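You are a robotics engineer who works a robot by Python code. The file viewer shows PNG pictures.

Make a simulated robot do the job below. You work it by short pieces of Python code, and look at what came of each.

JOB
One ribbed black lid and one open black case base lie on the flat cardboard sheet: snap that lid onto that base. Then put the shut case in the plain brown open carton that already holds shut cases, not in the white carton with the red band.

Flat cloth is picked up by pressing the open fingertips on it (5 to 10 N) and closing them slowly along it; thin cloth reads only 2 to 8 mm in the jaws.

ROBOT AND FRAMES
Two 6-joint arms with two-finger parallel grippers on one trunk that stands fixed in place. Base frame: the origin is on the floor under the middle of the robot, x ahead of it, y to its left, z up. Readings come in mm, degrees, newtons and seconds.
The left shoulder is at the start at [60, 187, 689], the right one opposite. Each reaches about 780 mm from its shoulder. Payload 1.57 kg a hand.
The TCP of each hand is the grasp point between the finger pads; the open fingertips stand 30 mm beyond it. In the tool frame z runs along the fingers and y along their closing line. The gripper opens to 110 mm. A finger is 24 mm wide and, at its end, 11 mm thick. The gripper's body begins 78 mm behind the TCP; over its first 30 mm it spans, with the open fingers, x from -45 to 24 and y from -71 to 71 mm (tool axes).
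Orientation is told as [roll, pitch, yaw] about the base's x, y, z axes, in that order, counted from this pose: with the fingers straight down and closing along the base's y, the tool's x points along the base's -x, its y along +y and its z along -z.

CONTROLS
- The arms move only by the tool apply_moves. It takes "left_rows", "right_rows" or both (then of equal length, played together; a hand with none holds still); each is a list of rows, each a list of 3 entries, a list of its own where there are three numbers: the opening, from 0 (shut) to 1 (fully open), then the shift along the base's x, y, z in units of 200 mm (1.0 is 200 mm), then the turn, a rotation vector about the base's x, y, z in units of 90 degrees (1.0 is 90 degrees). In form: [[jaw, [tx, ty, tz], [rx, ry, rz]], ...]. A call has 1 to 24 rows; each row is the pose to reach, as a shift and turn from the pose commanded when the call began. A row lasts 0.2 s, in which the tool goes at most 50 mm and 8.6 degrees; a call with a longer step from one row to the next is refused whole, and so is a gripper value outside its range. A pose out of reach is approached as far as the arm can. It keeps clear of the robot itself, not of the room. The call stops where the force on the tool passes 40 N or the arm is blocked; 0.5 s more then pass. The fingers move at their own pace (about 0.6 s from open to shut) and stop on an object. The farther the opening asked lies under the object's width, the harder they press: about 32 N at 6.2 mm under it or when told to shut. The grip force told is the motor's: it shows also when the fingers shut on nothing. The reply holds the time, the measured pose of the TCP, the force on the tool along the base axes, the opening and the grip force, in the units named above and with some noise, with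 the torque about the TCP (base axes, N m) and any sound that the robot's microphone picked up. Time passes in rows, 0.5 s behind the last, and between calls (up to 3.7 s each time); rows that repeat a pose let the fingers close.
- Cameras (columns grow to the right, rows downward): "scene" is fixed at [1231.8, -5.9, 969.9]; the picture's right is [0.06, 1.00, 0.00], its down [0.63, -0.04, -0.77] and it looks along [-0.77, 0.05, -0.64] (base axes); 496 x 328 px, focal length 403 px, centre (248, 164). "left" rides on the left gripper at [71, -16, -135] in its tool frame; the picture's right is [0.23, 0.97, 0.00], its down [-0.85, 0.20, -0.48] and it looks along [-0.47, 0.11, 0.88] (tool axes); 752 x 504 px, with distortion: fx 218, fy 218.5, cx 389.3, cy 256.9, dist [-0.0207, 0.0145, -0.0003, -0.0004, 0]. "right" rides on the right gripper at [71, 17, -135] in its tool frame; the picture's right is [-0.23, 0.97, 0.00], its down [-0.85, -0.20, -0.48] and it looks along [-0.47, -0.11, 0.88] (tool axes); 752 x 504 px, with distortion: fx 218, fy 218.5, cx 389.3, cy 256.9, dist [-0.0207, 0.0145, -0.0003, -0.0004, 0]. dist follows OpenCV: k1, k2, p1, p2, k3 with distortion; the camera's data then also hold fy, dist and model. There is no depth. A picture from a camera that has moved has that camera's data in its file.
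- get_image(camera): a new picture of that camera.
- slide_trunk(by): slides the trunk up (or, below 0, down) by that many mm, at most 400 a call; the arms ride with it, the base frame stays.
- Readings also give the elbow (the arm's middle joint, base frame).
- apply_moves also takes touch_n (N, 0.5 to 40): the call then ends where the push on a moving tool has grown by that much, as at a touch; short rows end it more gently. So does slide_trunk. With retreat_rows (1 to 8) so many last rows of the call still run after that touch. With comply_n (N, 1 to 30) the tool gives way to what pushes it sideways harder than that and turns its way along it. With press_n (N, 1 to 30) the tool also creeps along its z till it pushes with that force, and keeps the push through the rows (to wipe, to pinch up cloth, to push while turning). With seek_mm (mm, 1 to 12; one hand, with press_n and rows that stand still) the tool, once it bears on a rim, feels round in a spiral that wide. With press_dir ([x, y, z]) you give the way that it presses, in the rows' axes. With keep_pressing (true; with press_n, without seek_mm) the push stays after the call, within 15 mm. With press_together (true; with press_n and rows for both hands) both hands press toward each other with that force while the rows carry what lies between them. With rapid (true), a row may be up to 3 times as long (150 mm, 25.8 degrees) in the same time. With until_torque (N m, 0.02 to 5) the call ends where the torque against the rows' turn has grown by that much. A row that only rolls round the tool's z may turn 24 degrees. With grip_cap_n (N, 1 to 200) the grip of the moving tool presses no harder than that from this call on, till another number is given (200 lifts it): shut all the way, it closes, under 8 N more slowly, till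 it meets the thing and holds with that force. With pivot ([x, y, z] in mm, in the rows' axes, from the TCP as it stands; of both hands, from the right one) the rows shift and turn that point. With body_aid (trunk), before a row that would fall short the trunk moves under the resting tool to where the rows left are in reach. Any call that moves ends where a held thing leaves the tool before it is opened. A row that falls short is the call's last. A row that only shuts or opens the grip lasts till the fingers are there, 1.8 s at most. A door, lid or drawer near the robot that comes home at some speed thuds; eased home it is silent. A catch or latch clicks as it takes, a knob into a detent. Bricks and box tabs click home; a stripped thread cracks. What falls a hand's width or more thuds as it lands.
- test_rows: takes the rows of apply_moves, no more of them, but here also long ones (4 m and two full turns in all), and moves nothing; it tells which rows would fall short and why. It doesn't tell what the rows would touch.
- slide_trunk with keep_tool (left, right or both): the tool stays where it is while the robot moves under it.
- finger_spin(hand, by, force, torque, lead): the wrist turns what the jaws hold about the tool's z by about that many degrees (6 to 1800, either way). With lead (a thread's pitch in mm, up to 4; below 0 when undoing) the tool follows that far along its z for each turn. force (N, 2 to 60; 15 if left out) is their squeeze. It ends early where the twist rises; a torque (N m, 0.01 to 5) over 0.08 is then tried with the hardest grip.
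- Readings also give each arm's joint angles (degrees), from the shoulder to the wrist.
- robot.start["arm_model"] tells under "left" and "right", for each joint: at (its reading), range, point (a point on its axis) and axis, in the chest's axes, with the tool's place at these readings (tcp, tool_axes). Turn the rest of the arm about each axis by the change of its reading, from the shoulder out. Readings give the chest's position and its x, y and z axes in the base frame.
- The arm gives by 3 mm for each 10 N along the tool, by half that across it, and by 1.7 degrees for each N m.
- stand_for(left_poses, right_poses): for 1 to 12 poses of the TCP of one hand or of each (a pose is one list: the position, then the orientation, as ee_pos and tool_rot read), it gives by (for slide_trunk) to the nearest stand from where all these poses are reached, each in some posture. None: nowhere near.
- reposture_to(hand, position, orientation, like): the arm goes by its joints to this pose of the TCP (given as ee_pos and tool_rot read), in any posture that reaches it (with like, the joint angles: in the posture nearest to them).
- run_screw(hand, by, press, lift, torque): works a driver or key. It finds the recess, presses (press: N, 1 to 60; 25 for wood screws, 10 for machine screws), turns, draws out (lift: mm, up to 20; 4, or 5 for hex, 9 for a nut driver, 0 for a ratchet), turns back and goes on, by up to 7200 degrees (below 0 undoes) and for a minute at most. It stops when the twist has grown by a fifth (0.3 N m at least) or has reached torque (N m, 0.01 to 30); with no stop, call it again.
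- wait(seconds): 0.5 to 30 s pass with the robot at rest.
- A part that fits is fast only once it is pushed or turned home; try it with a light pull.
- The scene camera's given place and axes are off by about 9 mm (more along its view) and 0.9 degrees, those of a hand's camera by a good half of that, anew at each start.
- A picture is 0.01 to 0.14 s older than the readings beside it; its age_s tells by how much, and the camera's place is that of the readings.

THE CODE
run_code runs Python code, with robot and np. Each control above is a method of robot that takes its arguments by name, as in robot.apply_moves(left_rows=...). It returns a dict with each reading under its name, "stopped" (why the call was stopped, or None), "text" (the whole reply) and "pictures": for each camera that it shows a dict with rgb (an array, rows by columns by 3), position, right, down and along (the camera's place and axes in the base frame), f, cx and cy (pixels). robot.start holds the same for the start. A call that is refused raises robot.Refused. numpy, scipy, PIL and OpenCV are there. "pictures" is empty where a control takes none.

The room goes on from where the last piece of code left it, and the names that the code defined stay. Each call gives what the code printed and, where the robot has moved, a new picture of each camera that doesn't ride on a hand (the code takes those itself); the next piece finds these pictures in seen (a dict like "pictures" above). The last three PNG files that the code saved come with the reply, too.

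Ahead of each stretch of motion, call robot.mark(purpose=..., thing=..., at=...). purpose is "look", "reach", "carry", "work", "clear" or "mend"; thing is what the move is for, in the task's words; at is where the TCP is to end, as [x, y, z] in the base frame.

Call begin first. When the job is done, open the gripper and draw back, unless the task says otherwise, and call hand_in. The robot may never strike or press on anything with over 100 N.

Request:
begin()

```text
The code runs in /workdir/runs/start0.
time: 0.0
left_ee_pos: [251.7, 483.2, 534.0]
left_tool_rot: [0.0, 0.1, -0.1]
left_wrist_force: [-0.3, 0.6, 0.4]
left_ft_torque: [-0.02, 0.03, -0.01]
left_finger_gap: 110.1
left_gripper_force: 0.0
left_joint angles: [57.0, 25.2, 0.0, 110.5, 0.0, 44.3, -57.0]
left_elbow: [144.7, 318.6, 932.3]
right_ee_pos: [465.8, -91.0, 600.8]
right_tool_rot: [-0.2, 0.1, 0.1]
right_wrist_force: [0.9, 0.2, 0.2]
right_ft_torque: [-0.01, 0.0, 0.0]
right_finger_gap: 110.2
right_gripper_force: 0.0
right_joint angles: [-13.4, 30.5, 0.0, 84.5, 0.0, 65.0, 13.4]
right_elbow: [228.2, -148.2, 916.4]
trunk travel left (down, up): [-217.0, 773.0]
chest position: [1.3, 0.5, 689.8]
chest axes: [[1.0, 0.0, -0.0009], [0.0, 1.0, -0.0011], [0.0009, 0.0011, 1.0]]
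at 0 s; pictures: scene
```

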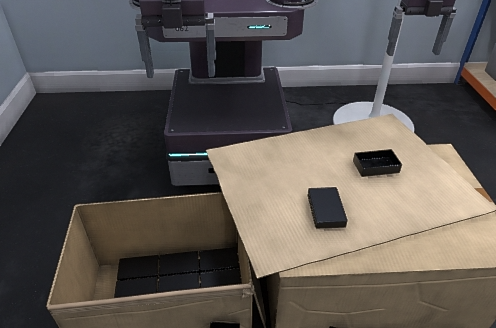

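```python
from PIL import Image
import cv2
print(robot.start.keys())
print(robot.start['arm_model'])
def save(p,name,scale=1,crop=None):
    im=Image.fromarray(p['rgb'])
    if crop: im=im.crop(crop)
    if scale!=1: im=im.resize((int(im.width*scale),int(im.height*scale)),Image.BICUBIC)
    im.save(name)
P0={}
for c in ['scene','left','right']:
    r=robot.get_image(camera=c)
    p=r['pictures'][c]; P0[c]=p
    print({k:v for k,v in p.items() if k!='rgb'})
save(P0['scene'],'s.png',3)
save(P0['left'],'l.png',2)
save(P0['right'],'r.png',2)
```

```text
dict_keys(['stopped', 'text', 'time', 'left_ee_pos', 'left_tool_rot', 'left_wrist_force', 'left_ft_torque', 'left_finger_gap', 'left_gripper_force', 'left_joint angles', 'left_elbow', 'right_ee_pos', 'right_tool_rot', 'right_wrist_force', 'right_ft_torque', 'right_finger_gap', 'right_gripper_force', 'right_joint angles', 'right_elbow', 'trunk travel left (down, up)', 'chest position', 'chest axes', 'pictures', 'arm_model'])
{'left': {'at': [57.04, 25.25, 0.0, 110.46, -0.01, 44.28, -57.03], 'range': [[-129.0, 129.0], [-18.0, 155.0], [0.0, 0.0], [2.0, 147.0], [-164.0, 164.0], [-55.0, 115.0], [-172.0, 172.0]], 'point': [[59.4, 186.7, -99.4], [59.4, 186.6, 0.6], [79.2, 217.2, 78.2], [141.9, 313.9, 245.0], [185.4, 381.1, 210.8], [250.5, 481.4, 88.7], [250.5, 481.5, 18.7]], 'axis': [[-0.0009, -0.0011, 1.0], [-0.8391, 0.544, -0.0002], [0.0, 0.0, 0.0], [-0.8391, 0.544, -0.0002], [-0.3806, -0.5867, 0.7148], [-0.839, 0.5442, 0.0], [-0.0009, -0.0014, 1.0]], 'slides': [False, False, False, False, False, False, False], 'tcp': [250.7, 481.7, -154.3], 'tool_axes': [[-1.0, 0.0, -0.0009], [0.0, 1.0, 0.0014], [0.0009, 0.0014, -1.0]]}, 'right': {'at': [-13.35, 30.5, 0.0, 84.45, -0.01, 65.05, 13.35], 'range': [[-129.0, 129.0], [-18.0, 155.0], [0.0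, 0.0], [2.0, 147.0], [-164.0, 164.0], [-55.0, 115.0], [-172.0, 172.0]], 'point': [[59.4, -188.0, -99.8], [59.4, -188.1, 0.2], [101.6, -178.2, 74.1], [228.2, -148.2, 229.6], [312.9, -128.1, 226.0], [463.7, -92.3, 154.1], [463.8, -92.2, 84.1]], 'axis': [[0.0009, 0.0011, -1.0], [-0.2309, 0.973, 0.0009], [0.0, 0.0, 0.0], [-0.2309, 0.973, 0.0009], [0.8825, 0.2098, -0.4209], [-0.231, 0.973, 0.0008], [0.0009, 0.001, -1.0]], 'slides': [False, False, False, False, False, False, False], 'tcp': [463.9, -92.0, -88.9], 'tool_axes': [[-1.0, -0.0001, -0.0009], [-0.0001, 1.0, 0.001], [0.0009, 0.001, -1.0]]}}
{'position': array([1231.8,   -5.9,  969.9]), 'right': array([0.0598, 0.9982, 0.    ]), 'down': array([ 0.6349, -0.038 , -0.7716]), 'along': array([-0.7703,  0.0461, -0.6361]), 'f': 402.6, 'cx': 248.0, 'cy': 164.0, 'age_s': 0.054}
{'position': array([180.5, 467.5, 667.7]), 'right': array([-2.281e-01,  9.736e-01, -5.000e-04]), 'down': array([0.8552, 0.2006, 0.4779]), 'along': array([ 0.4655,  0.1086, -0.8784]), 'f': 218.0, 'cx': 389.3, 'cy': 256.9, 'fy': 218.5, 'dist': array([-0.0207,  0.0145, -0.0003, -0.0004,  0.    ]), 'model': 'radial', 'age_s': 0.044}
{'position': array([395.8, -72.9, 734.1]), 'right': array([ 0.228 ,  0.9737, -0.0016]), 'down': array([ 0.8561, -0.1998,  0.4766]), 'along': array([ 0.4638, -0.11  , -0.8791]), 'f': 218.0, 'cx': 389.3, 'cy': 256.9, 'fy': 218.5, 'dist': array([-0.0207,  0.0145, -0.0003, -0.0004,  0.    ]), 'model': 'radial', 'age_s': 0.033}
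at 0 s; pictures: s.png, l.png, r.png
```

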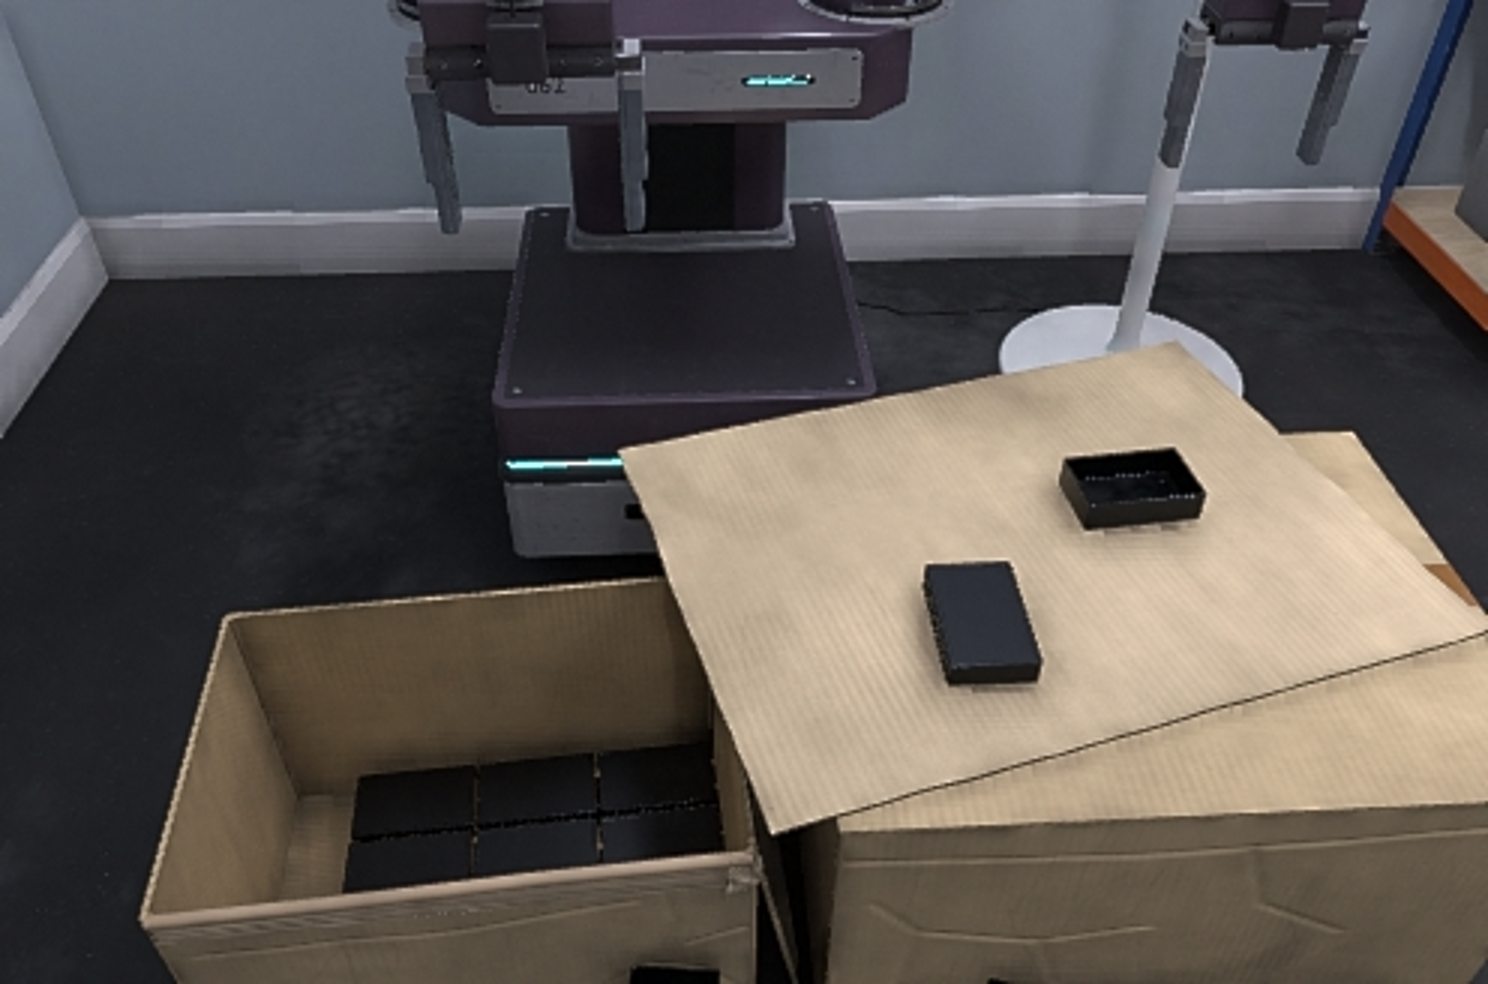

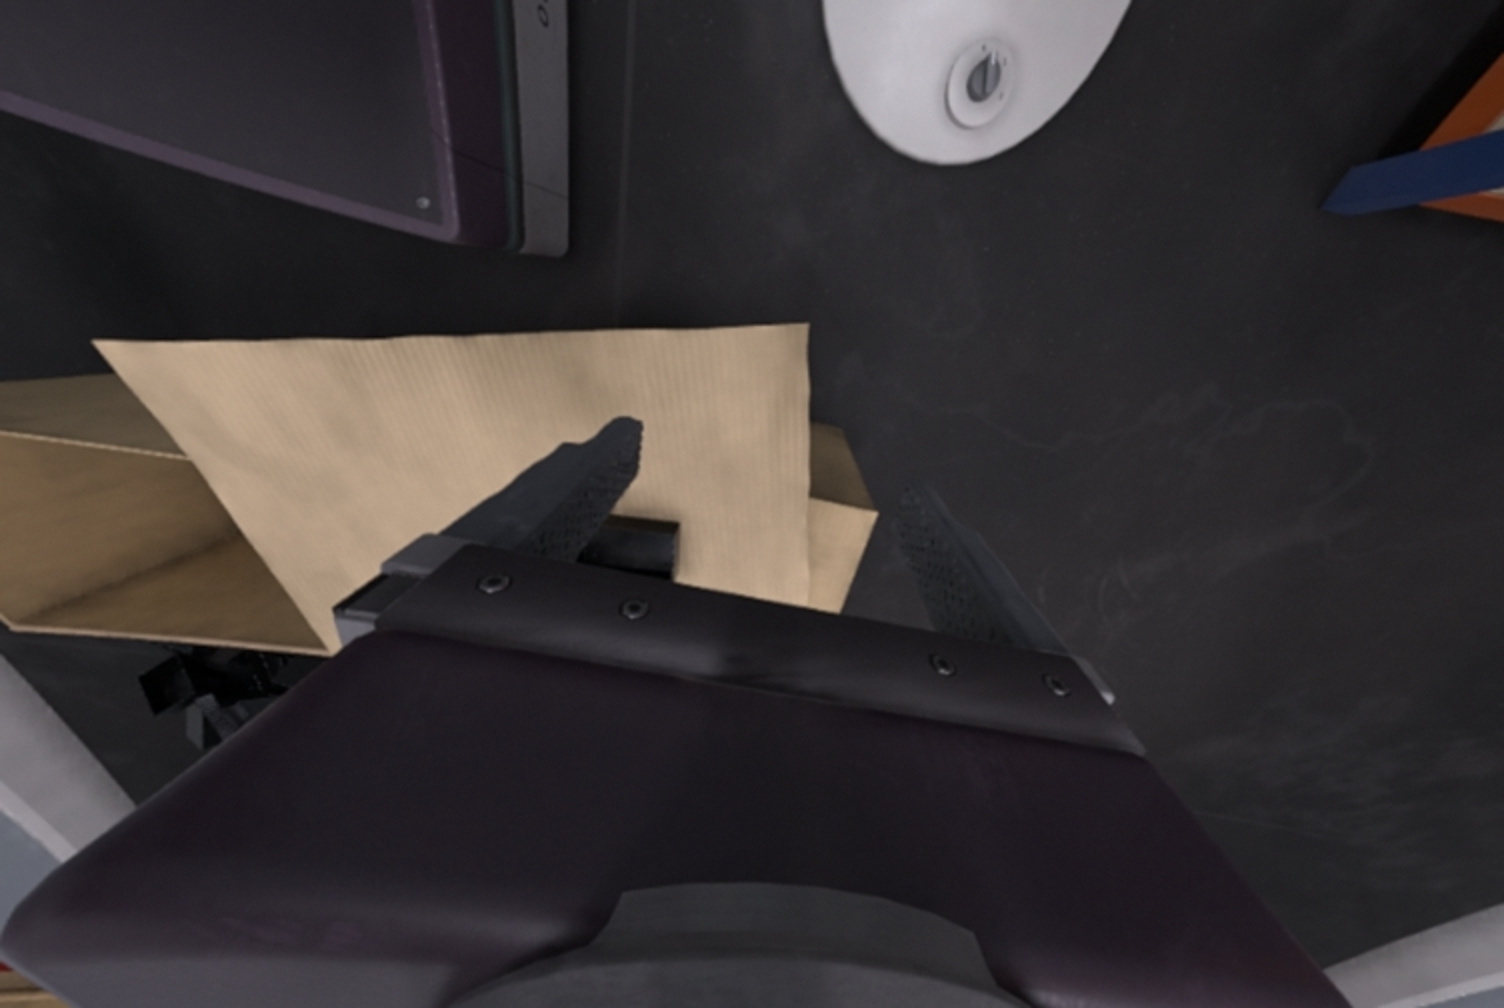

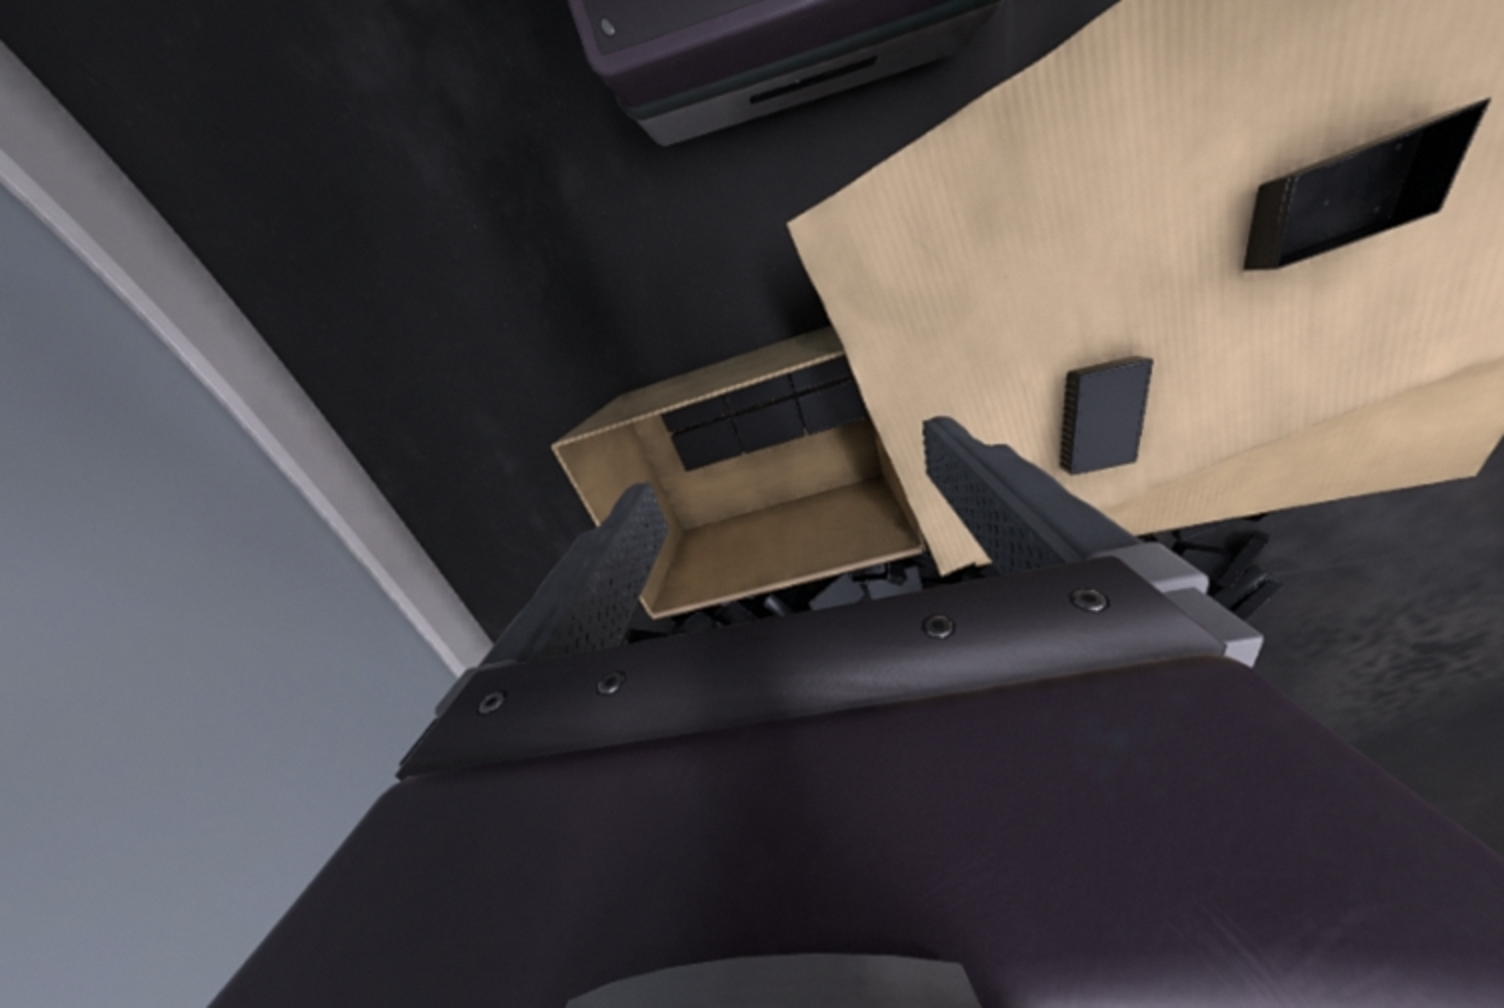

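```python
def grab(c,n=8):
    ps=[robot.get_image(camera=c)['pictures'][c] for i in range(n)]
    p=dict(ps[0]); p['rgbf']=np.mean([q['rgb'].astype(float) for q in ps],0); p['rgb']=np.clip(p['rgbf']+.5,0,255).astype(np.uint8)
    for k in ['position','right','down','along']:
        p[k]=np.mean([q[k] for q in ps],0)
    return p
def Kmat(p): return np.array([[p['f'],0,p['cx']],[0,p.get('fy',p['f']),p['cy']],[0,0,1.]])
def Rcam(p):
    R=np.array([p['right'],p['down'],p['along']],float)
    u,s,v=np.linalg.svd(R); return u@v
def ray(p,uv):
    uv=np.array(uv,float).reshape(-1,1,2)
    xy=cv2.undistortPoints(uv,Kmat(p),np.array(p.get('dist',np.zeros(5)),float)).reshape(-1,2)
    d=np.c_[xy,np.ones(len(xy))]@Rcam(p)
    return d/np.linalg.norm(d,axis=1,keepdims=True)
def proj(p,X):
    X=np.array(X,float).reshape(-1,3)
    Xc=(X-p['position'])@Rcam(p).T
    uv,_=cv2.projectPoints(Xc,np.zeros(3),np.zeros(3),Kmat(p),np.array(p.get('dist',np.zeros(5)),float))
    return uv.reshape(-1,2)
def onz(p,uv,z):
    d=ray(p,uv); o=np.array(p['position']); t=(z-o[2])/d[:,2]
    return o+d*t[:,None]
def tri(obs):
    A=np.zeros((3,3));b=np.zeros(3);L=[]
    for p,uv in obs:
        d=ray(p,uv)[0];M=np.eye(3)-np.outer(d,d);A+=M;b+=M@p['position'];L.append((M,p['position']))
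    X=np.linalg.solve(A,b)
    return X,[float(np.linalg.norm(M@(X-o))) for M,o in L]
def zoom(p,name,box,s=10,gamma=0.55):
    a=p.get('rgbf',p['rgb']).astype(np.float32)[box[1]:box[3],box[0]:box[2]]
    a=cv2.resize(a,None,fx=s,fy=s,interpolation=cv2.INTER_CUBIC)
    a=255*(np.clip(a,0,255)/255)**gamma
    a=a.astype(np.uint8)
    if name: Image.fromarray(a).save(name)
    return a
np.set_printoptions(precision=2,suppress=True)
t0=robot.get_image(camera='scene'); print(t0['text'])
P0={c:grab(c) for c in ['scene','left','right']}
t0=robot.get_image(camera='scene'); print(t0['text'])
zoom(P0['scene'],'s.png',(295,135,415,240),10)
zoom(P0['right'],'r.png',(515,165,595,250),12)
zoom(P0['right'],'r2.png',(610,35,752,145),9)
```

```text
taken
taken
at 0 s; pictures: s.png, r.png, r2.png
```

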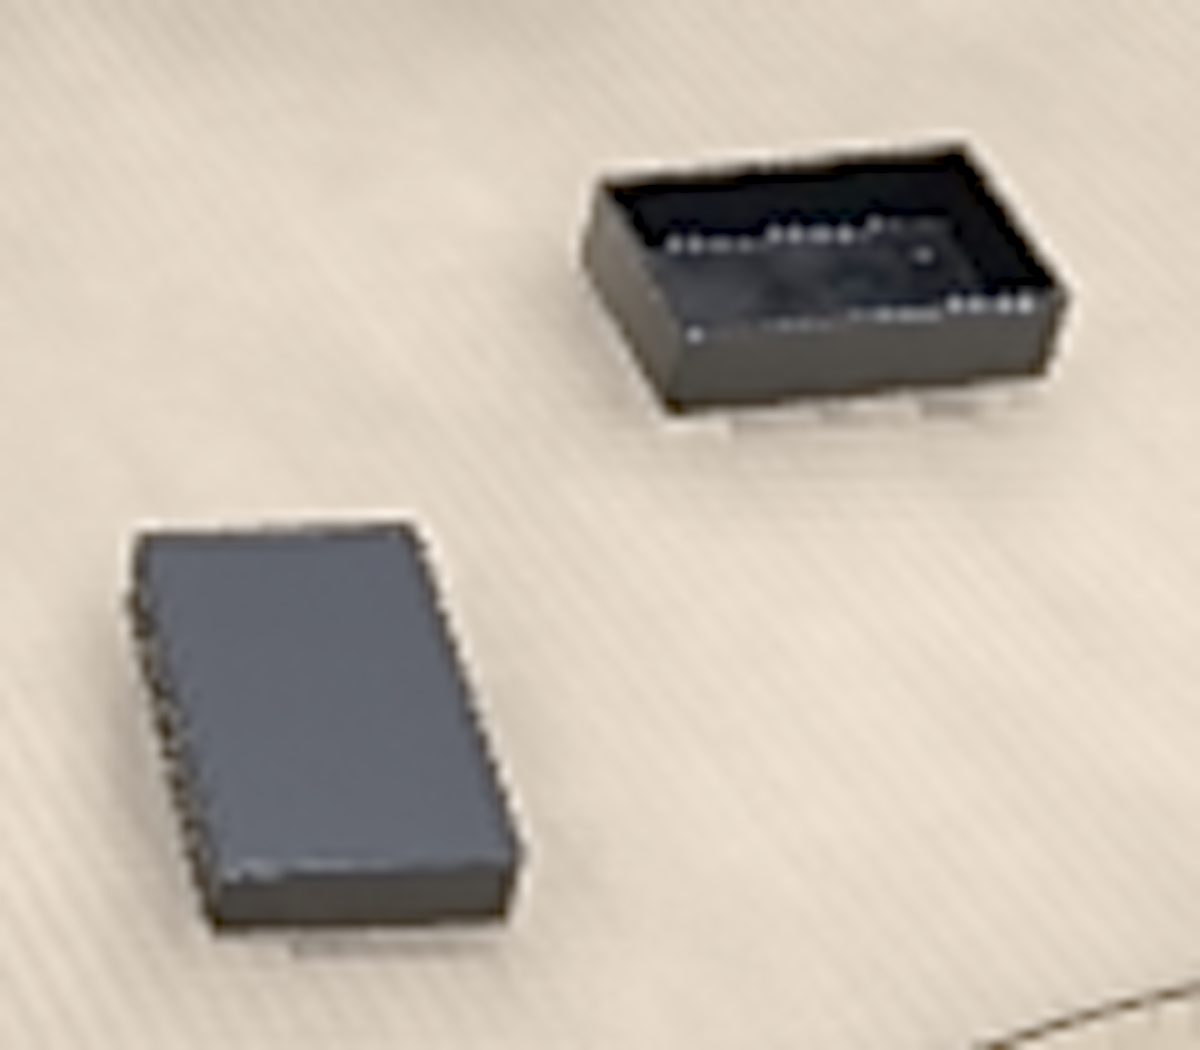

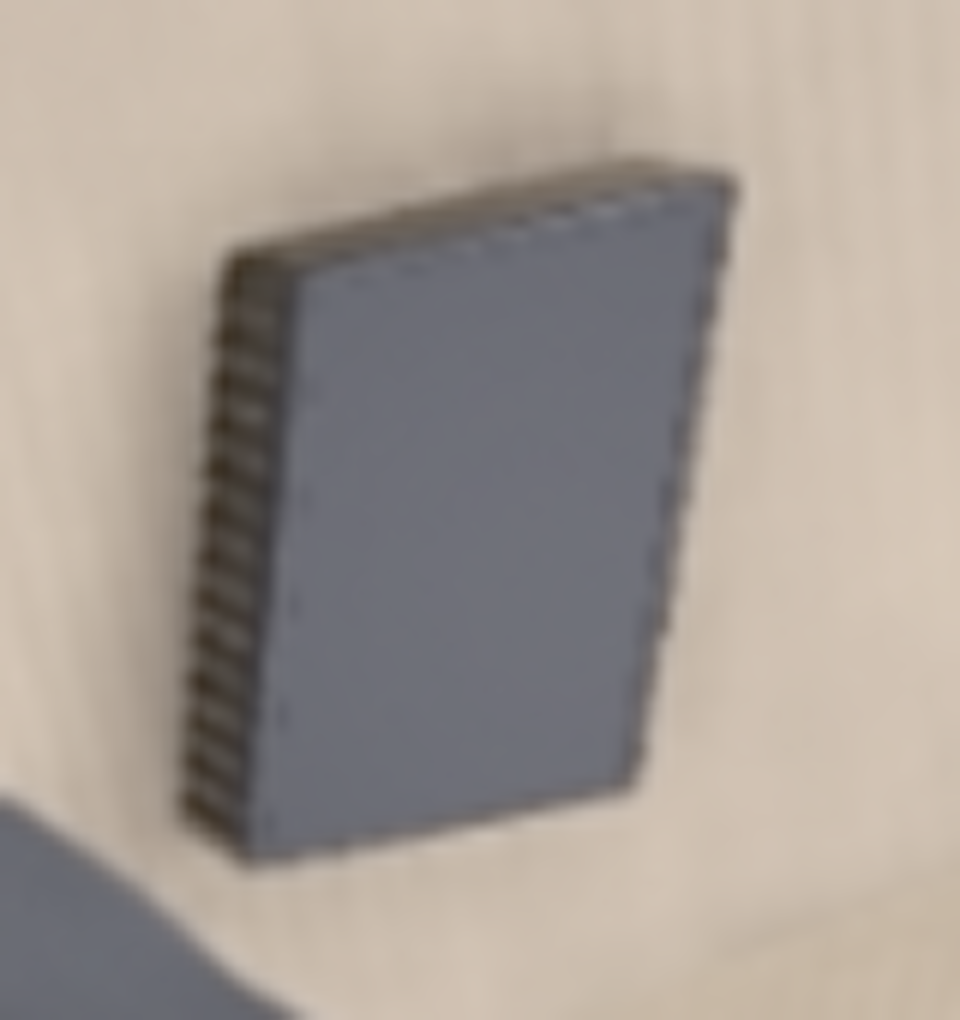

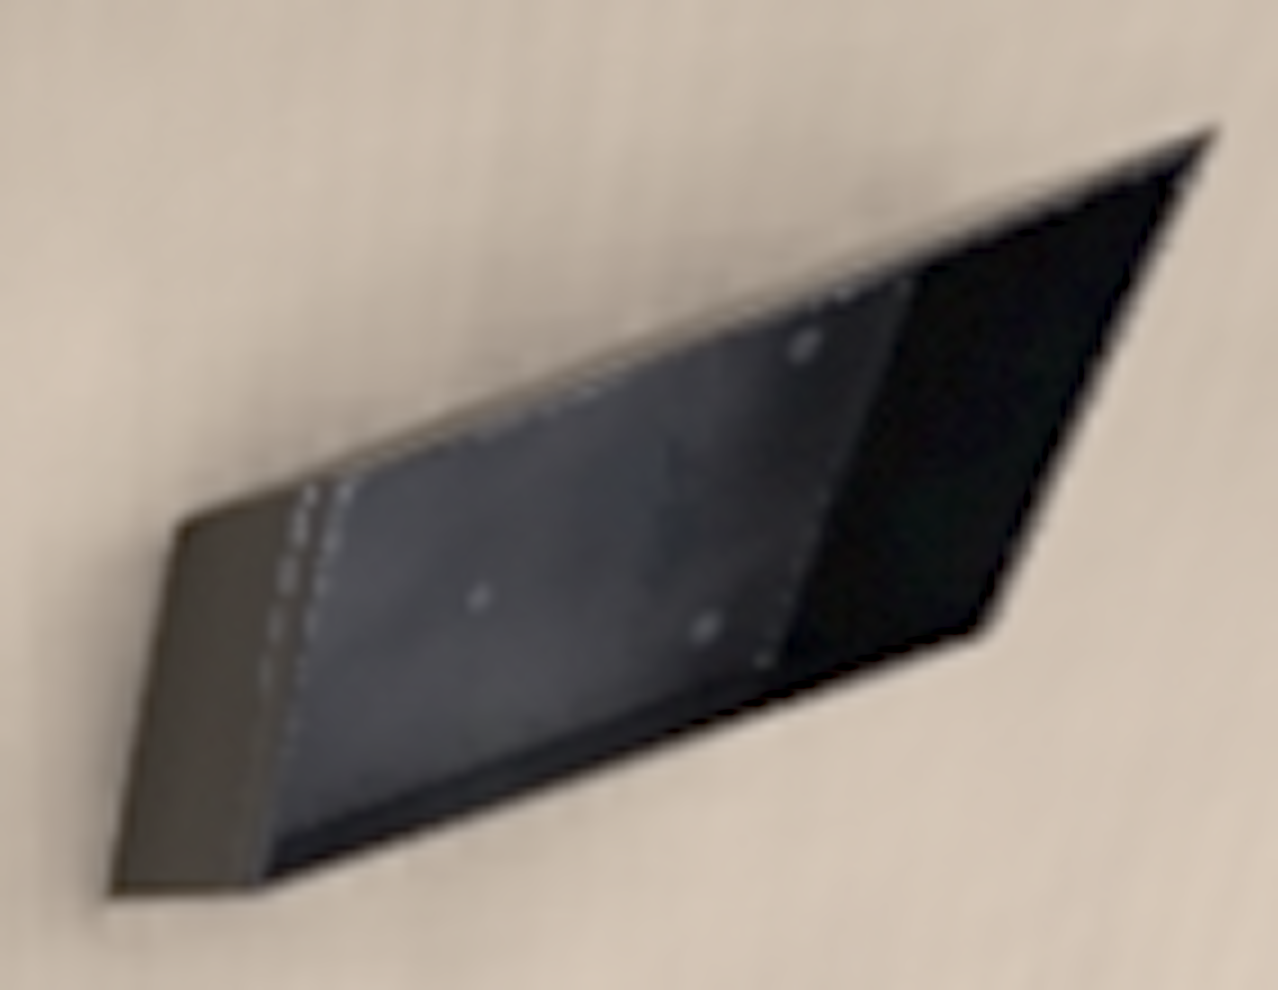

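```python
S=P0['scene'];Rr=P0['right'];Ll=P0['left']
def z2(box,s): return lambda x,y:(box[0]+x/s,box[1]+y/s)
s_=z2((295,135),10); r_=z2((515,165),12); q_=z2((610,35),9)
pairs={'lid -x-y':(s_(138,533),r_(295,272)),'lid -x+y':(s_(415,522),r_(740,175)),'lid +x+y':(s_(524,853),r_(635,792)),'lid +x-y':(s_(220,875),r_(248,870)),'lidbot +x-y':(s_(210,935),r_(180,825)),'lidbot -x-y':(s_(127,600),r_(225,250)),
'base -x-y':(s_(600,180),q_(315,480)),'base -x+y':(s_(965,143),q_(1220,122)),'base +x+y':(s_(1070,292),q_(985,635)),'base +x-y':(s_(685,335),q_(250,895)),'basebot +x-y':(s_(668,415),q_(108,897)),'basebot -x-y':(s_(582,255),q_(175,522))}
for k,(a,b) in pairs.items(): print(k,*tri([(S,a),(Rr,b)]))
s3=z2((0,0),3);h2=z2((0,0),2)
print('sheet A',tri([(S,s3(619,452)),(Rr,h2(788,223)),(Ll,h2(92,340))]))
print('sheet B',tri([(S,s3(773,833)),(Rr,h2(942,575))]))
print('sheet C',tri([(S,s3(1175,341)),(Ll,h2(809,323))]))
print('carton -x-y',tri([(S,s3(228,615)),(Rr,h2(553,446))]))
print('carton +x-y',tri([(S,s3(143,922)),(Rr,h2(655,617)),(Ll,h2(10,628))]))
print('carton +x+y',tri([(S,s3(752,856)),(Rr,h2(922,550))]))
print('cases -x-y',tri([(S,s3(358,776)),(Rr,h2(657,402))]))
print('cases mid',tri([(S,s3(352,838)),(Rr,h2(670,433))]))
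print('cases mid',tri([(S,s3(475,826)),(Rr,h2(732,415))]))
print('cases mid',tri([(S,s3(598,814)),(Rr,h2(797,395))]))
zoom(P0['scene'],'s.png',(40,180,280,328),6)
zoom(P0['right'],'r.png',(265,150,485,320),6)
```

```text
lid -x-y [537.56 181.8  315.  ] [1.0316913514227557, 1.0316913514227442]
lid -x+y [538.04 247.9  314.88] [0.3079079474821727, 0.30790794748210465]
lid +x+y [642.73 248.56 313.22] [0.8810301943218469, 0.8810301943219264]
lid +x-y [643.26 182.9  312.23] [2.7266474866344534, 2.7266474866343273]
lidbot +x-y [642.98 182.69 292.09] [2.43686909139297, 2.436869091392913]
lidbot -x-y [538.37 181.83 294.32] [1.9997304316113946, 1.9997304316113798]
base -x-y [420.61 320.47 320.65] [3.328982189463158, 3.3289821894629834]
base -x+y [411.7  421.05 321.59] [2.8401978729265496, 2.840197872926369]
base +x+y [473.61 427.05 321.46] [2.6968538279377254, 2.6968538279374803]
base +x-y [483.7  326.38 322.42] [1.1536644370042288, 1.1536644370041267]
basebot +x-y [483.16 327.08 295.34] [1.252831874691999, 1.2528318746920382]
basebot -x-y [422.33 319.85 297.8 ] [2.2990523069768733, 2.299052306976815]
sheet A (array([354.5 , -59.7 , 289.66]), [10.527107759272468, 4.362975811739254, 7.285773368991396])
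sheet B (array([761.46,  46.38, 290.49]), [5.1110209541242435, 5.111020954124192])
sheet C (array([205.88, 497.83, 301.63]), [0.4342388654569538, 0.4342388654568921])
carton -x-y (array([ 503.59, -380.29,  252.47]), [9.990400953030452, 9.990400953030484])
carton +x-y (array([ 780.32, -362.14,  242.34]), [13.253640000919528, 10.225957541233486, 5.199733427069199])
carton +x+y (array([749.42,  34.03, 247.47]), [5.660352255701683, 5.660352255701707])
cases -x-y (array([ 518.92, -309.01,   56.01]), [11.305432574968158, 11.305432574968254])
cases mid (array([ 574.78, -309.21,   40.56]), [9.259624138436537, 9.259624138436633])
cases mid (array([ 568.79, -200.48,   42.57]), [9.054427487173292, 9.05442748717333])
cases mid (array([561.34, -90.98,  42.68]), [8.200564198122377, 8.200564198122397])
at 0 s; pictures: s.png, r.png
```

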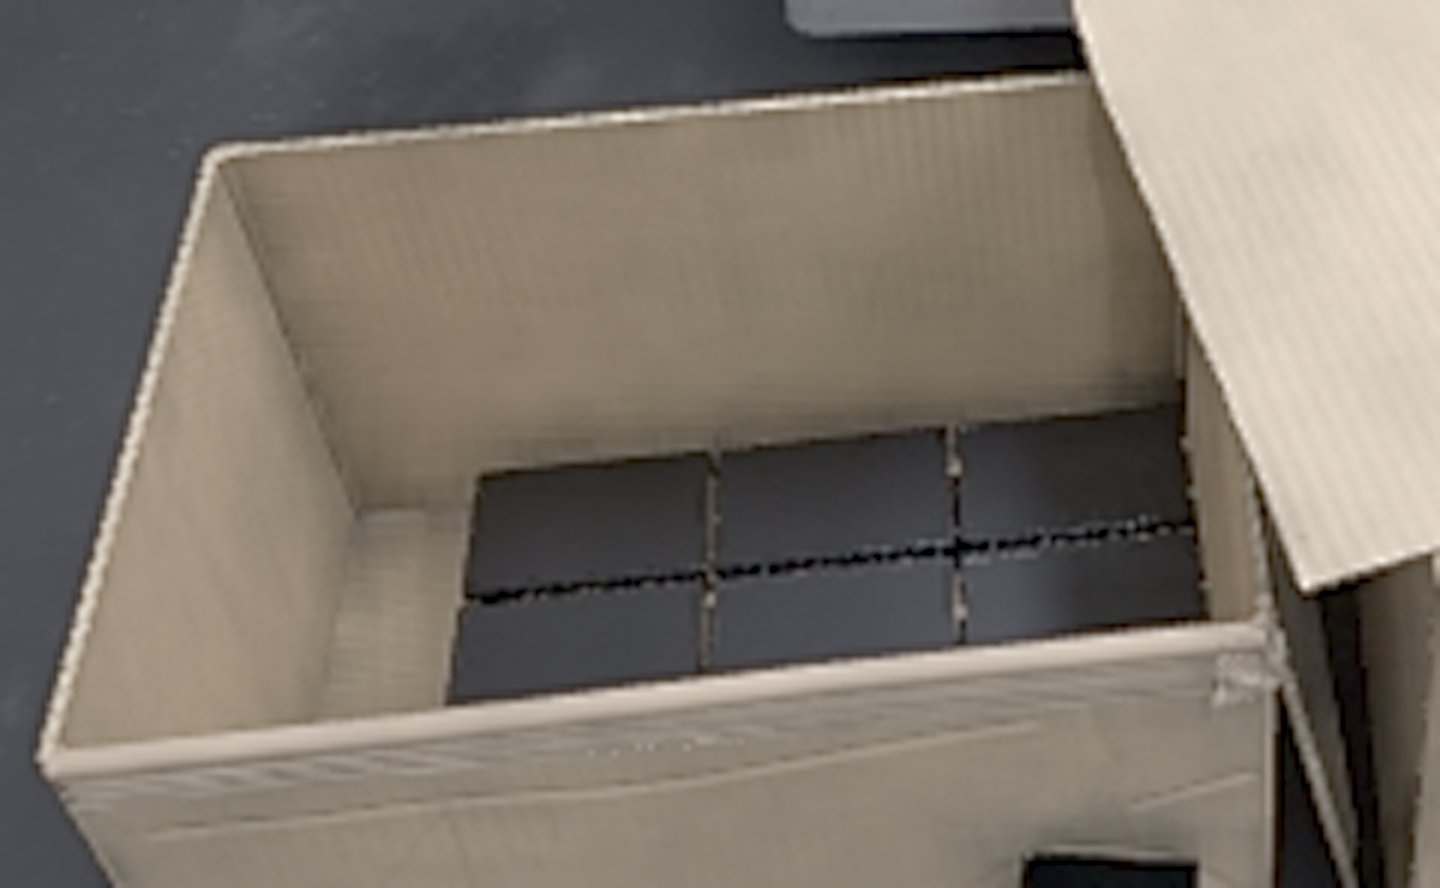

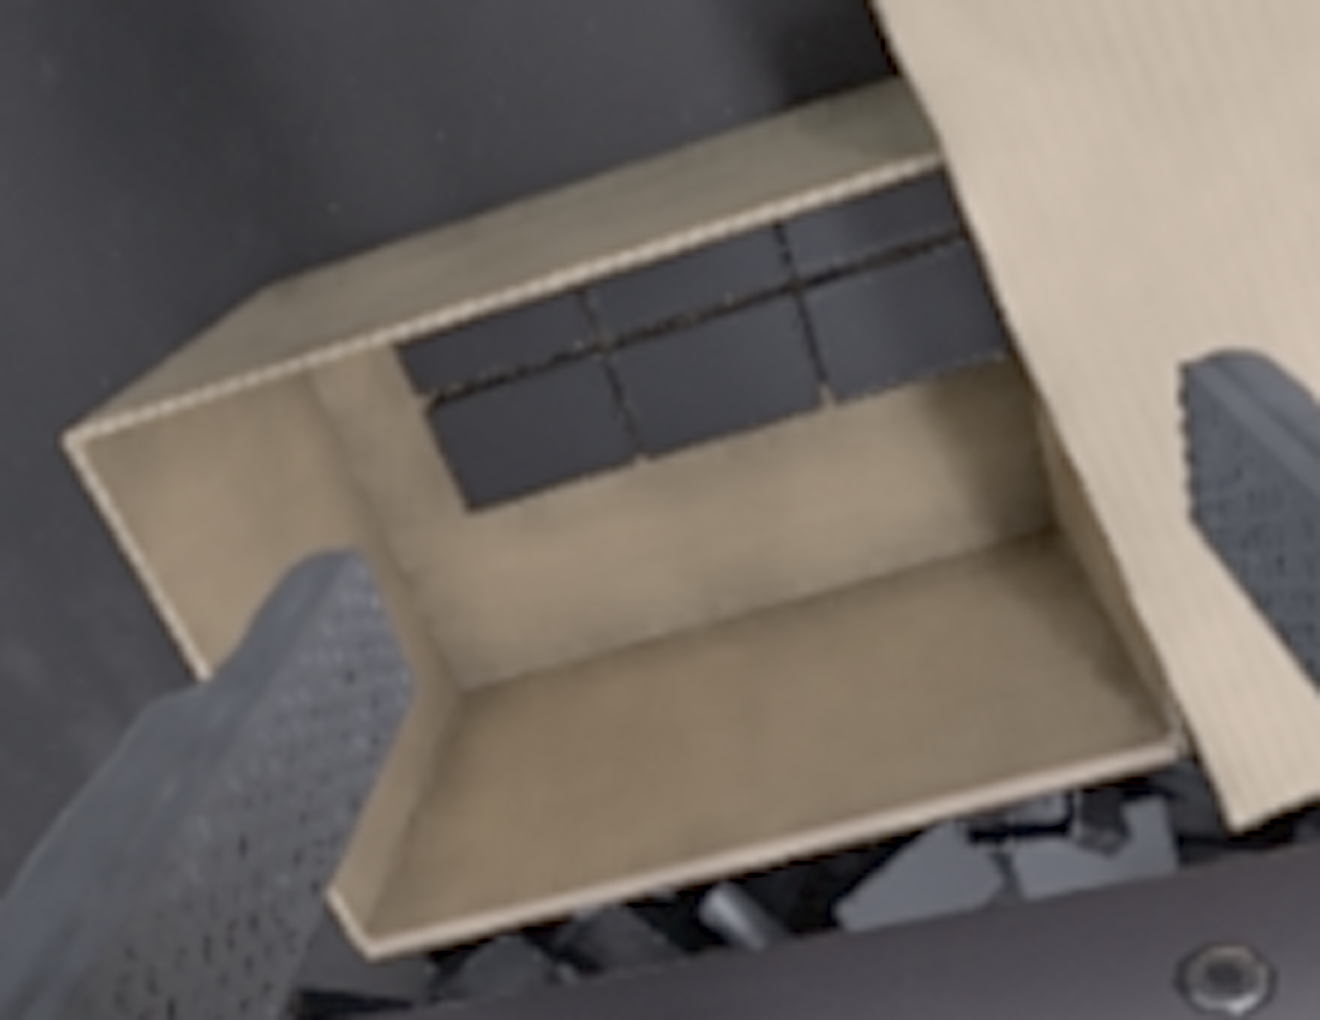

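```python
from scipy.spatial.transform import Rotation as Ro
def sf(**k):
    try:
        r=robot.stand_for(**k); print(k,'->',r['text'])
    except Exception as e: print(k,'ERR',e)
sf(left_poses=[[590,215,329,0,0,0],[590,215,390,0,0,0],[447,374,350,0,0,-85],[447,374,400,0,0,-85]])
sf(left_poses=[[590,215,329,0,0,0]])
sf(left_poses=[[590,215,329,0,-8,0]])
sf(left_poses=[[560,-90,95,0,0,-85]])
sf(left_poses=[[560,-90,95,0,0,175]])
sf(right_poses=[[575,-190,95,0,0,-86]])
sf(right_poses=[[575,-190,95,0,0,94]])
sf(right_poses=[[565,-190,95,0,0,94]])
sf(right_poses=[[447,374,350,0,0,95]])
sf(right_poses=[[440,130,350,0,0,95]])
r=robot.test_rows(left_rows=[[1,[(590-251.7)/200,(215-483.2)/200,(z-534)/200],[0,0,0]] for z in (500,450,400,329)]);print(r['text'])
```

```text
{'left_poses': [[590, 215, 329, 0, 0, 0], [590, 215, 390, 0, 0, 0], [447, 374, 350, 0, 0, -85], [447, 374, 400, 0, 0, -85]]} -> by: None
{'left_poses': [[590, 215, 329, 0, 0, 0]]} -> by: None
{'left_poses': [[590, 215, 329, 0, -8, 0]]} -> by: -100.0
{'left_poses': [[560, -90, 95, 0, 0, -85]]} -> by: None
{'left_poses': [[560, -90, 95, 0, 0, 175]]} -> by: None
{'right_poses': [[575, -190, 95, 0, 0, -86]]} -> by: None
{'right_poses': [[575, -190, 95, 0, 0, 94]]} -> by: None
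{'right_poses': [[565, -190, 95, 0, 0, 94]]} -> by: None
{'right_poses': [[447, 374, 350, 0, 0, 95]]} -> by: None
{'right_poses': [[440, 130, 350, 0, 0, 95]]} -> by: -100.0
left hand would fall short: row 4 (row 4: the arm is stretched; short by 6.0 mm and 0.0 degrees; another posture of the arm reaches the last pose; with body_aid the robot looks for a place from which the rows are in reach)
at 0 s; pictures: scene
```

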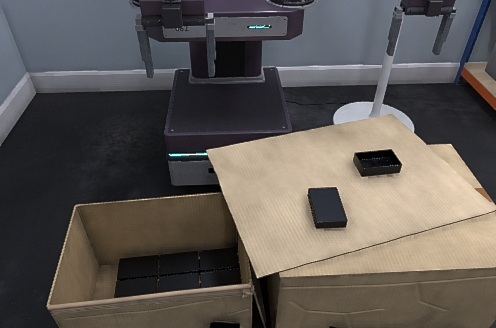

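```python
def rpy(R): return Ro.from_matrix(R).as_euler('xyz',degrees=True)
def Rm(e): return Ro.from_euler('xyz',e,degrees=True).as_matrix()
def pose(p,yaw,lean=0,az=0):
    # fingers lean by `lean` toward azimuth az
    ax=np.array([np.sin(np.radians(az)),-np.cos(np.radians(az)),0])
    R=Ro.from_rotvec(ax*np.radians(lean)).as_matrix()@Rm([0,0,yaw])
    return list(map(float,p))+list(map(float,rpy(R)))
def by(hand,ps):
    return robot.stand_for(**{hand+'_poses':ps})['text']
for x in (560,570,575,580,585): print('L',x,by('left',[pose([x,215,329],0)]))
for l in (2,3,4,5,6): print('L lean',l,by('left',[pose([590,215,329],0,l)]))
for x in (530,540,550,560): print('R',x,by('right',[pose([x,-190,95],94)]))
for x in (570,585,605,630):
    print(x,[(l,by('right',[pose([x,-190,95],94,l)])) for l in (3,5,8,12,16,20)])
am=robot.start['arm_model']['right']; pts=np.array(am['point']); print(np.linalg.norm(pts[3]-pts[1]),np.linalg.norm(pts[5]-pts[3]),np.linalg.norm(np.array(am['tcp'])-pts[5]))
```

```text
L 560 by: -100.0
L 570 by: -100.0
L 575 by: None
L 580 by: None
L 585 by: None
L lean 2 by: None
L lean 3 by: None
L lean 4 by: None
L lean 5 by: -100.0
L lean 6 by: -100.0
R 530 by: -200.0
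R 540 by: -200.0
R 550 by: -200.0
R 560 by: None
570 [(3, 'by: None'), (5, 'by: -200.0'), (8, 'by: -200.0'), (12, 'by: -200.0'), (16, 'by: -200.0'), (20, 'by: -200.0')]
585 [(3, 'by: None'), (5, 'by: None'), (8, 'by: None'), (12, 'by: -200.0'), (16, 'by: -200.0'), (20, 'by: -200.0')]
605 [(3, 'by: None'), (5, 'by: None'), (8, 'by: None'), (12, 'by: None'), (16, 'by: -200.0'), (20, 'by: -200.0')]
630 [(3, 'by: None'), (5, 'by: None'), (8, 'by: None'), (12, 'by: None'), (16, 'by: None'), (20, 'by: None')]
287.5931327413782 253.5454791551212 243.0002674895647
at 0 s; pictures: scene
```

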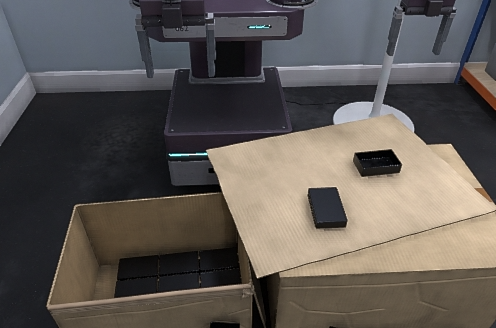

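```python
from scipy.spatial.transform import Slerp
CMD={'left':[np.array([251.7,483.2,534.0]),Rm([0,0,0]),1.0],'right':[np.array([465.8,-91.0,600.8]),Rm([0,0,0]),1.0]}
def mkrow(hand,p,R,j):
    p0,R0,_=CMD[hand]
    return [float(j),[float(v) for v in (np.array(p)-p0)/200],[float(v) for v in Ro.from_matrix(R@R0.T).as_rotvec(degrees=True)/90]]
def ease(n,a=0.3):
    t=np.linspace(0,1,2001); v=np.minimum(1,np.minimum(t,1-t)/a); v=np.sin(v*np.pi/2)**1.0
    s=np.cumsum(v); s=(s-s[0])/(s[-1]-s[0]); return np.interp(np.arange(1,n+1)/n,t,s)
def bez(P,s):
    from scipy.special import comb
    P=np.array(P,float);m=len(P)-1;t=np.linspace(0,1,1001)
    C=sum(comb(m,i)*((1-t)**(m-i)*t**i)[:,None]*P[i] for i in range(m+1))
    L=np.r_[0,np.cumsum(np.linalg.norm(np.diff(C,axis=0),axis=1))]
    if L[-1]<1e-6: return np.repeat(P[:1],len(s),0)
    return np.array([np.interp(s*L[-1],L,C[:,k]) for k in range(3)]).T
def path(hand,p1,R1=None,j1=None,n=10,ctrl=(),rspan=(0,1),jspan=(0,1)):
    p0,R0,j0=CMD[hand]
    if R1 is None:R1=R0
    if j1 is None:j1=j0
    s=ease(n); ps=bez([p0,*ctrl,p1],s)
    rv=Ro.from_matrix(R1@R0.T).as_rotvec()
    sr=np.clip((s-rspan[0])/(rspan[1]-rspan[0]),0,1); sj=np.clip((s-jspan[0])/(jspan[1]-jspan[0]),0,1)
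    return [(ps[i],Ro.from_rotvec(rv*sr[i]).as_matrix()@R0,j0+(j1-j0)*sj[i]) for i in range(n)]
def steps(hand,pl):
    q=[CMD[hand]]+list(pl)
    return max(np.linalg.norm(a[0]-b[0]) for a,b in zip(q,q[1:])),max(np.degrees(Ro.from_matrix(a[1]@b[1].T).magnitude()) for a,b in zip(q,q[1:]))
def test(**pl):
    for h in pl: print(h,'steps',steps(h,pl[h]))
    print(robot.test_rows(**{h+'_rows':[mkrow(h,*w) for w in pl[h]] for h in pl})['text'])
def go(left=None,right=None,**kw):
    pl={h:v for h,v in (('left',left),('right',right)) if v is not None}
    r=robot.apply_moves(**{h+'_rows':[mkrow(h,*w) for w in pl[h]] for h in pl},**kw)
    for h in pl:
        if r['stopped'] or 'press_n' in kw or 'comply_n' in kw: CMD[h]=[np.array(r[h+'_ee_pos']),Rm(r[h+'_tool_rot']),pl[h][-1][2]]
        else: CMD[h]=[np.array(pl[h][-1][0],float),pl[h][-1][1],pl[h][-1][2]]
    print(r['text']); global last; last=r
    return r
def snap(r):
    d={c:grab(c,6) for c in ['scene','left','right']}; d['r']=r; return d
V=[dict(P0,r=robot.start)]
LEAN=4
Rg=Rm([0,0,0.5])@Rm([0,-LEAN,0])
robot.mark(purpose='reach',thing='ribbed black lid',at=[588,215,329])
r=robot.slide_trunk(by=-105); print(r['text'])
for h in CMD: CMD[h][0]=CMD[h][0]+[0,0,-105]
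V.append(snap(r))
pl=path('left',[584,215,385],Rg,0.86,n=14,ctrl=[[540,250,425]])
test(left=pl)
```

```text
time: 1.9
left_ee_pos: [251.2, 482.3, 427.6]
left_tool_rot: [-0.1, 0.1, -0.1]
left_wrist_force: [-0.8, 0.2, 0.0]
left_ft_torque: [0.0, -0.01, 0.01]
left_finger_gap: 110.1
left_gripper_force: 0.0
left_joint angles: [57.0, 25.3, 0.0, 110.5, 0.0, 44.3, -57.0]
left_elbow: [145.0, 313.1, 826.5]
right_ee_pos: [464.9, -91.1, 493.3]
right_tool_rot: [-0.2, 0.1, 0.1]
right_wrist_force: [0.1, 0.0, 0.7]
right_ft_torque: [0.02, 0.01, 0.01]
right_finger_gap: 110.2
right_gripper_force: 0.1
right_joint angles: [-13.4, 30.5, 0.0, 84.4, -0.1, 65.2, 13.4]
right_elbow: [227.3, -148.1, 816.4]
trunk travel left (down, up): [-112.0, 878.0]
chest position: [-0.1, 0.1, 584.2]
chest axes: [[1.0, 0.0, -0.001], [0.0, 1.0, -0.0011], [0.001, 0.0011, 1.0]]
left steps (np.float64(39.45487990081084), np.float64(0.36821907648206864))
every row is in reach
at 2 s; pictures: scene
```

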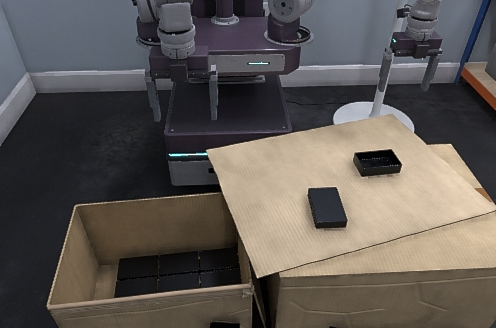

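```python
r=go(left=pl); V.append(snap(r))
print(CMD['left'][0],rpy(CMD['left'][1]))
save(V[-1]['left'],'l.png',2); save(V[-1]['right'],'r.png',2); save(V[-1]['scene'],'s.png',3)
```

```text
time: 5.7
left_ee_pos: [583.5, 214.6, 384.7]
left_tool_rot: [0.2, -3.8, 0.3]
left_wrist_force: [0.4, -0.6, -0.6]
left_ft_torque: [-0.01, -0.01, 0.01]
left_finger_gap: 95.3
left_gripper_force: 0.0
left_joint angles: [2.9, 59.9, 0.0, 53.5, 0.0, 62.6, -2.6]
left_elbow: [326.1, 201.6, 699.6]
right_ee_pos: [465.0, -91.4, 492.8]
right_tool_rot: [-0.2, 0.1, 0.1]
right_wrist_force: [-0.7, -0.2, -0.5]
right_ft_torque: [-0.02, 0.01, 0.05]
right_finger_gap: 110.2
right_gripper_force: 0.0
right_joint angles: [-13.4, 30.3, 0.0, 84.6, -0.1, 65.0, 13.4]
right_elbow: [228.5, -144.8, 814.6]
left joints allow a turn about the tool's z of: [170.0, -170.0]
trunk travel left (down, up): [-112.0, 878.0]
chest position: [1.4, 0.4, 582.3]
chest axes: [[1.0, 0.0, -0.0019], [0.0, 1.0, -0.0003], [0.0019, 0.0003, 1.0]]
[584. 215. 385.] [ 0.  -4.   0.5]
at 6 s; pictures: scene, l.png, r.png, s.png
```

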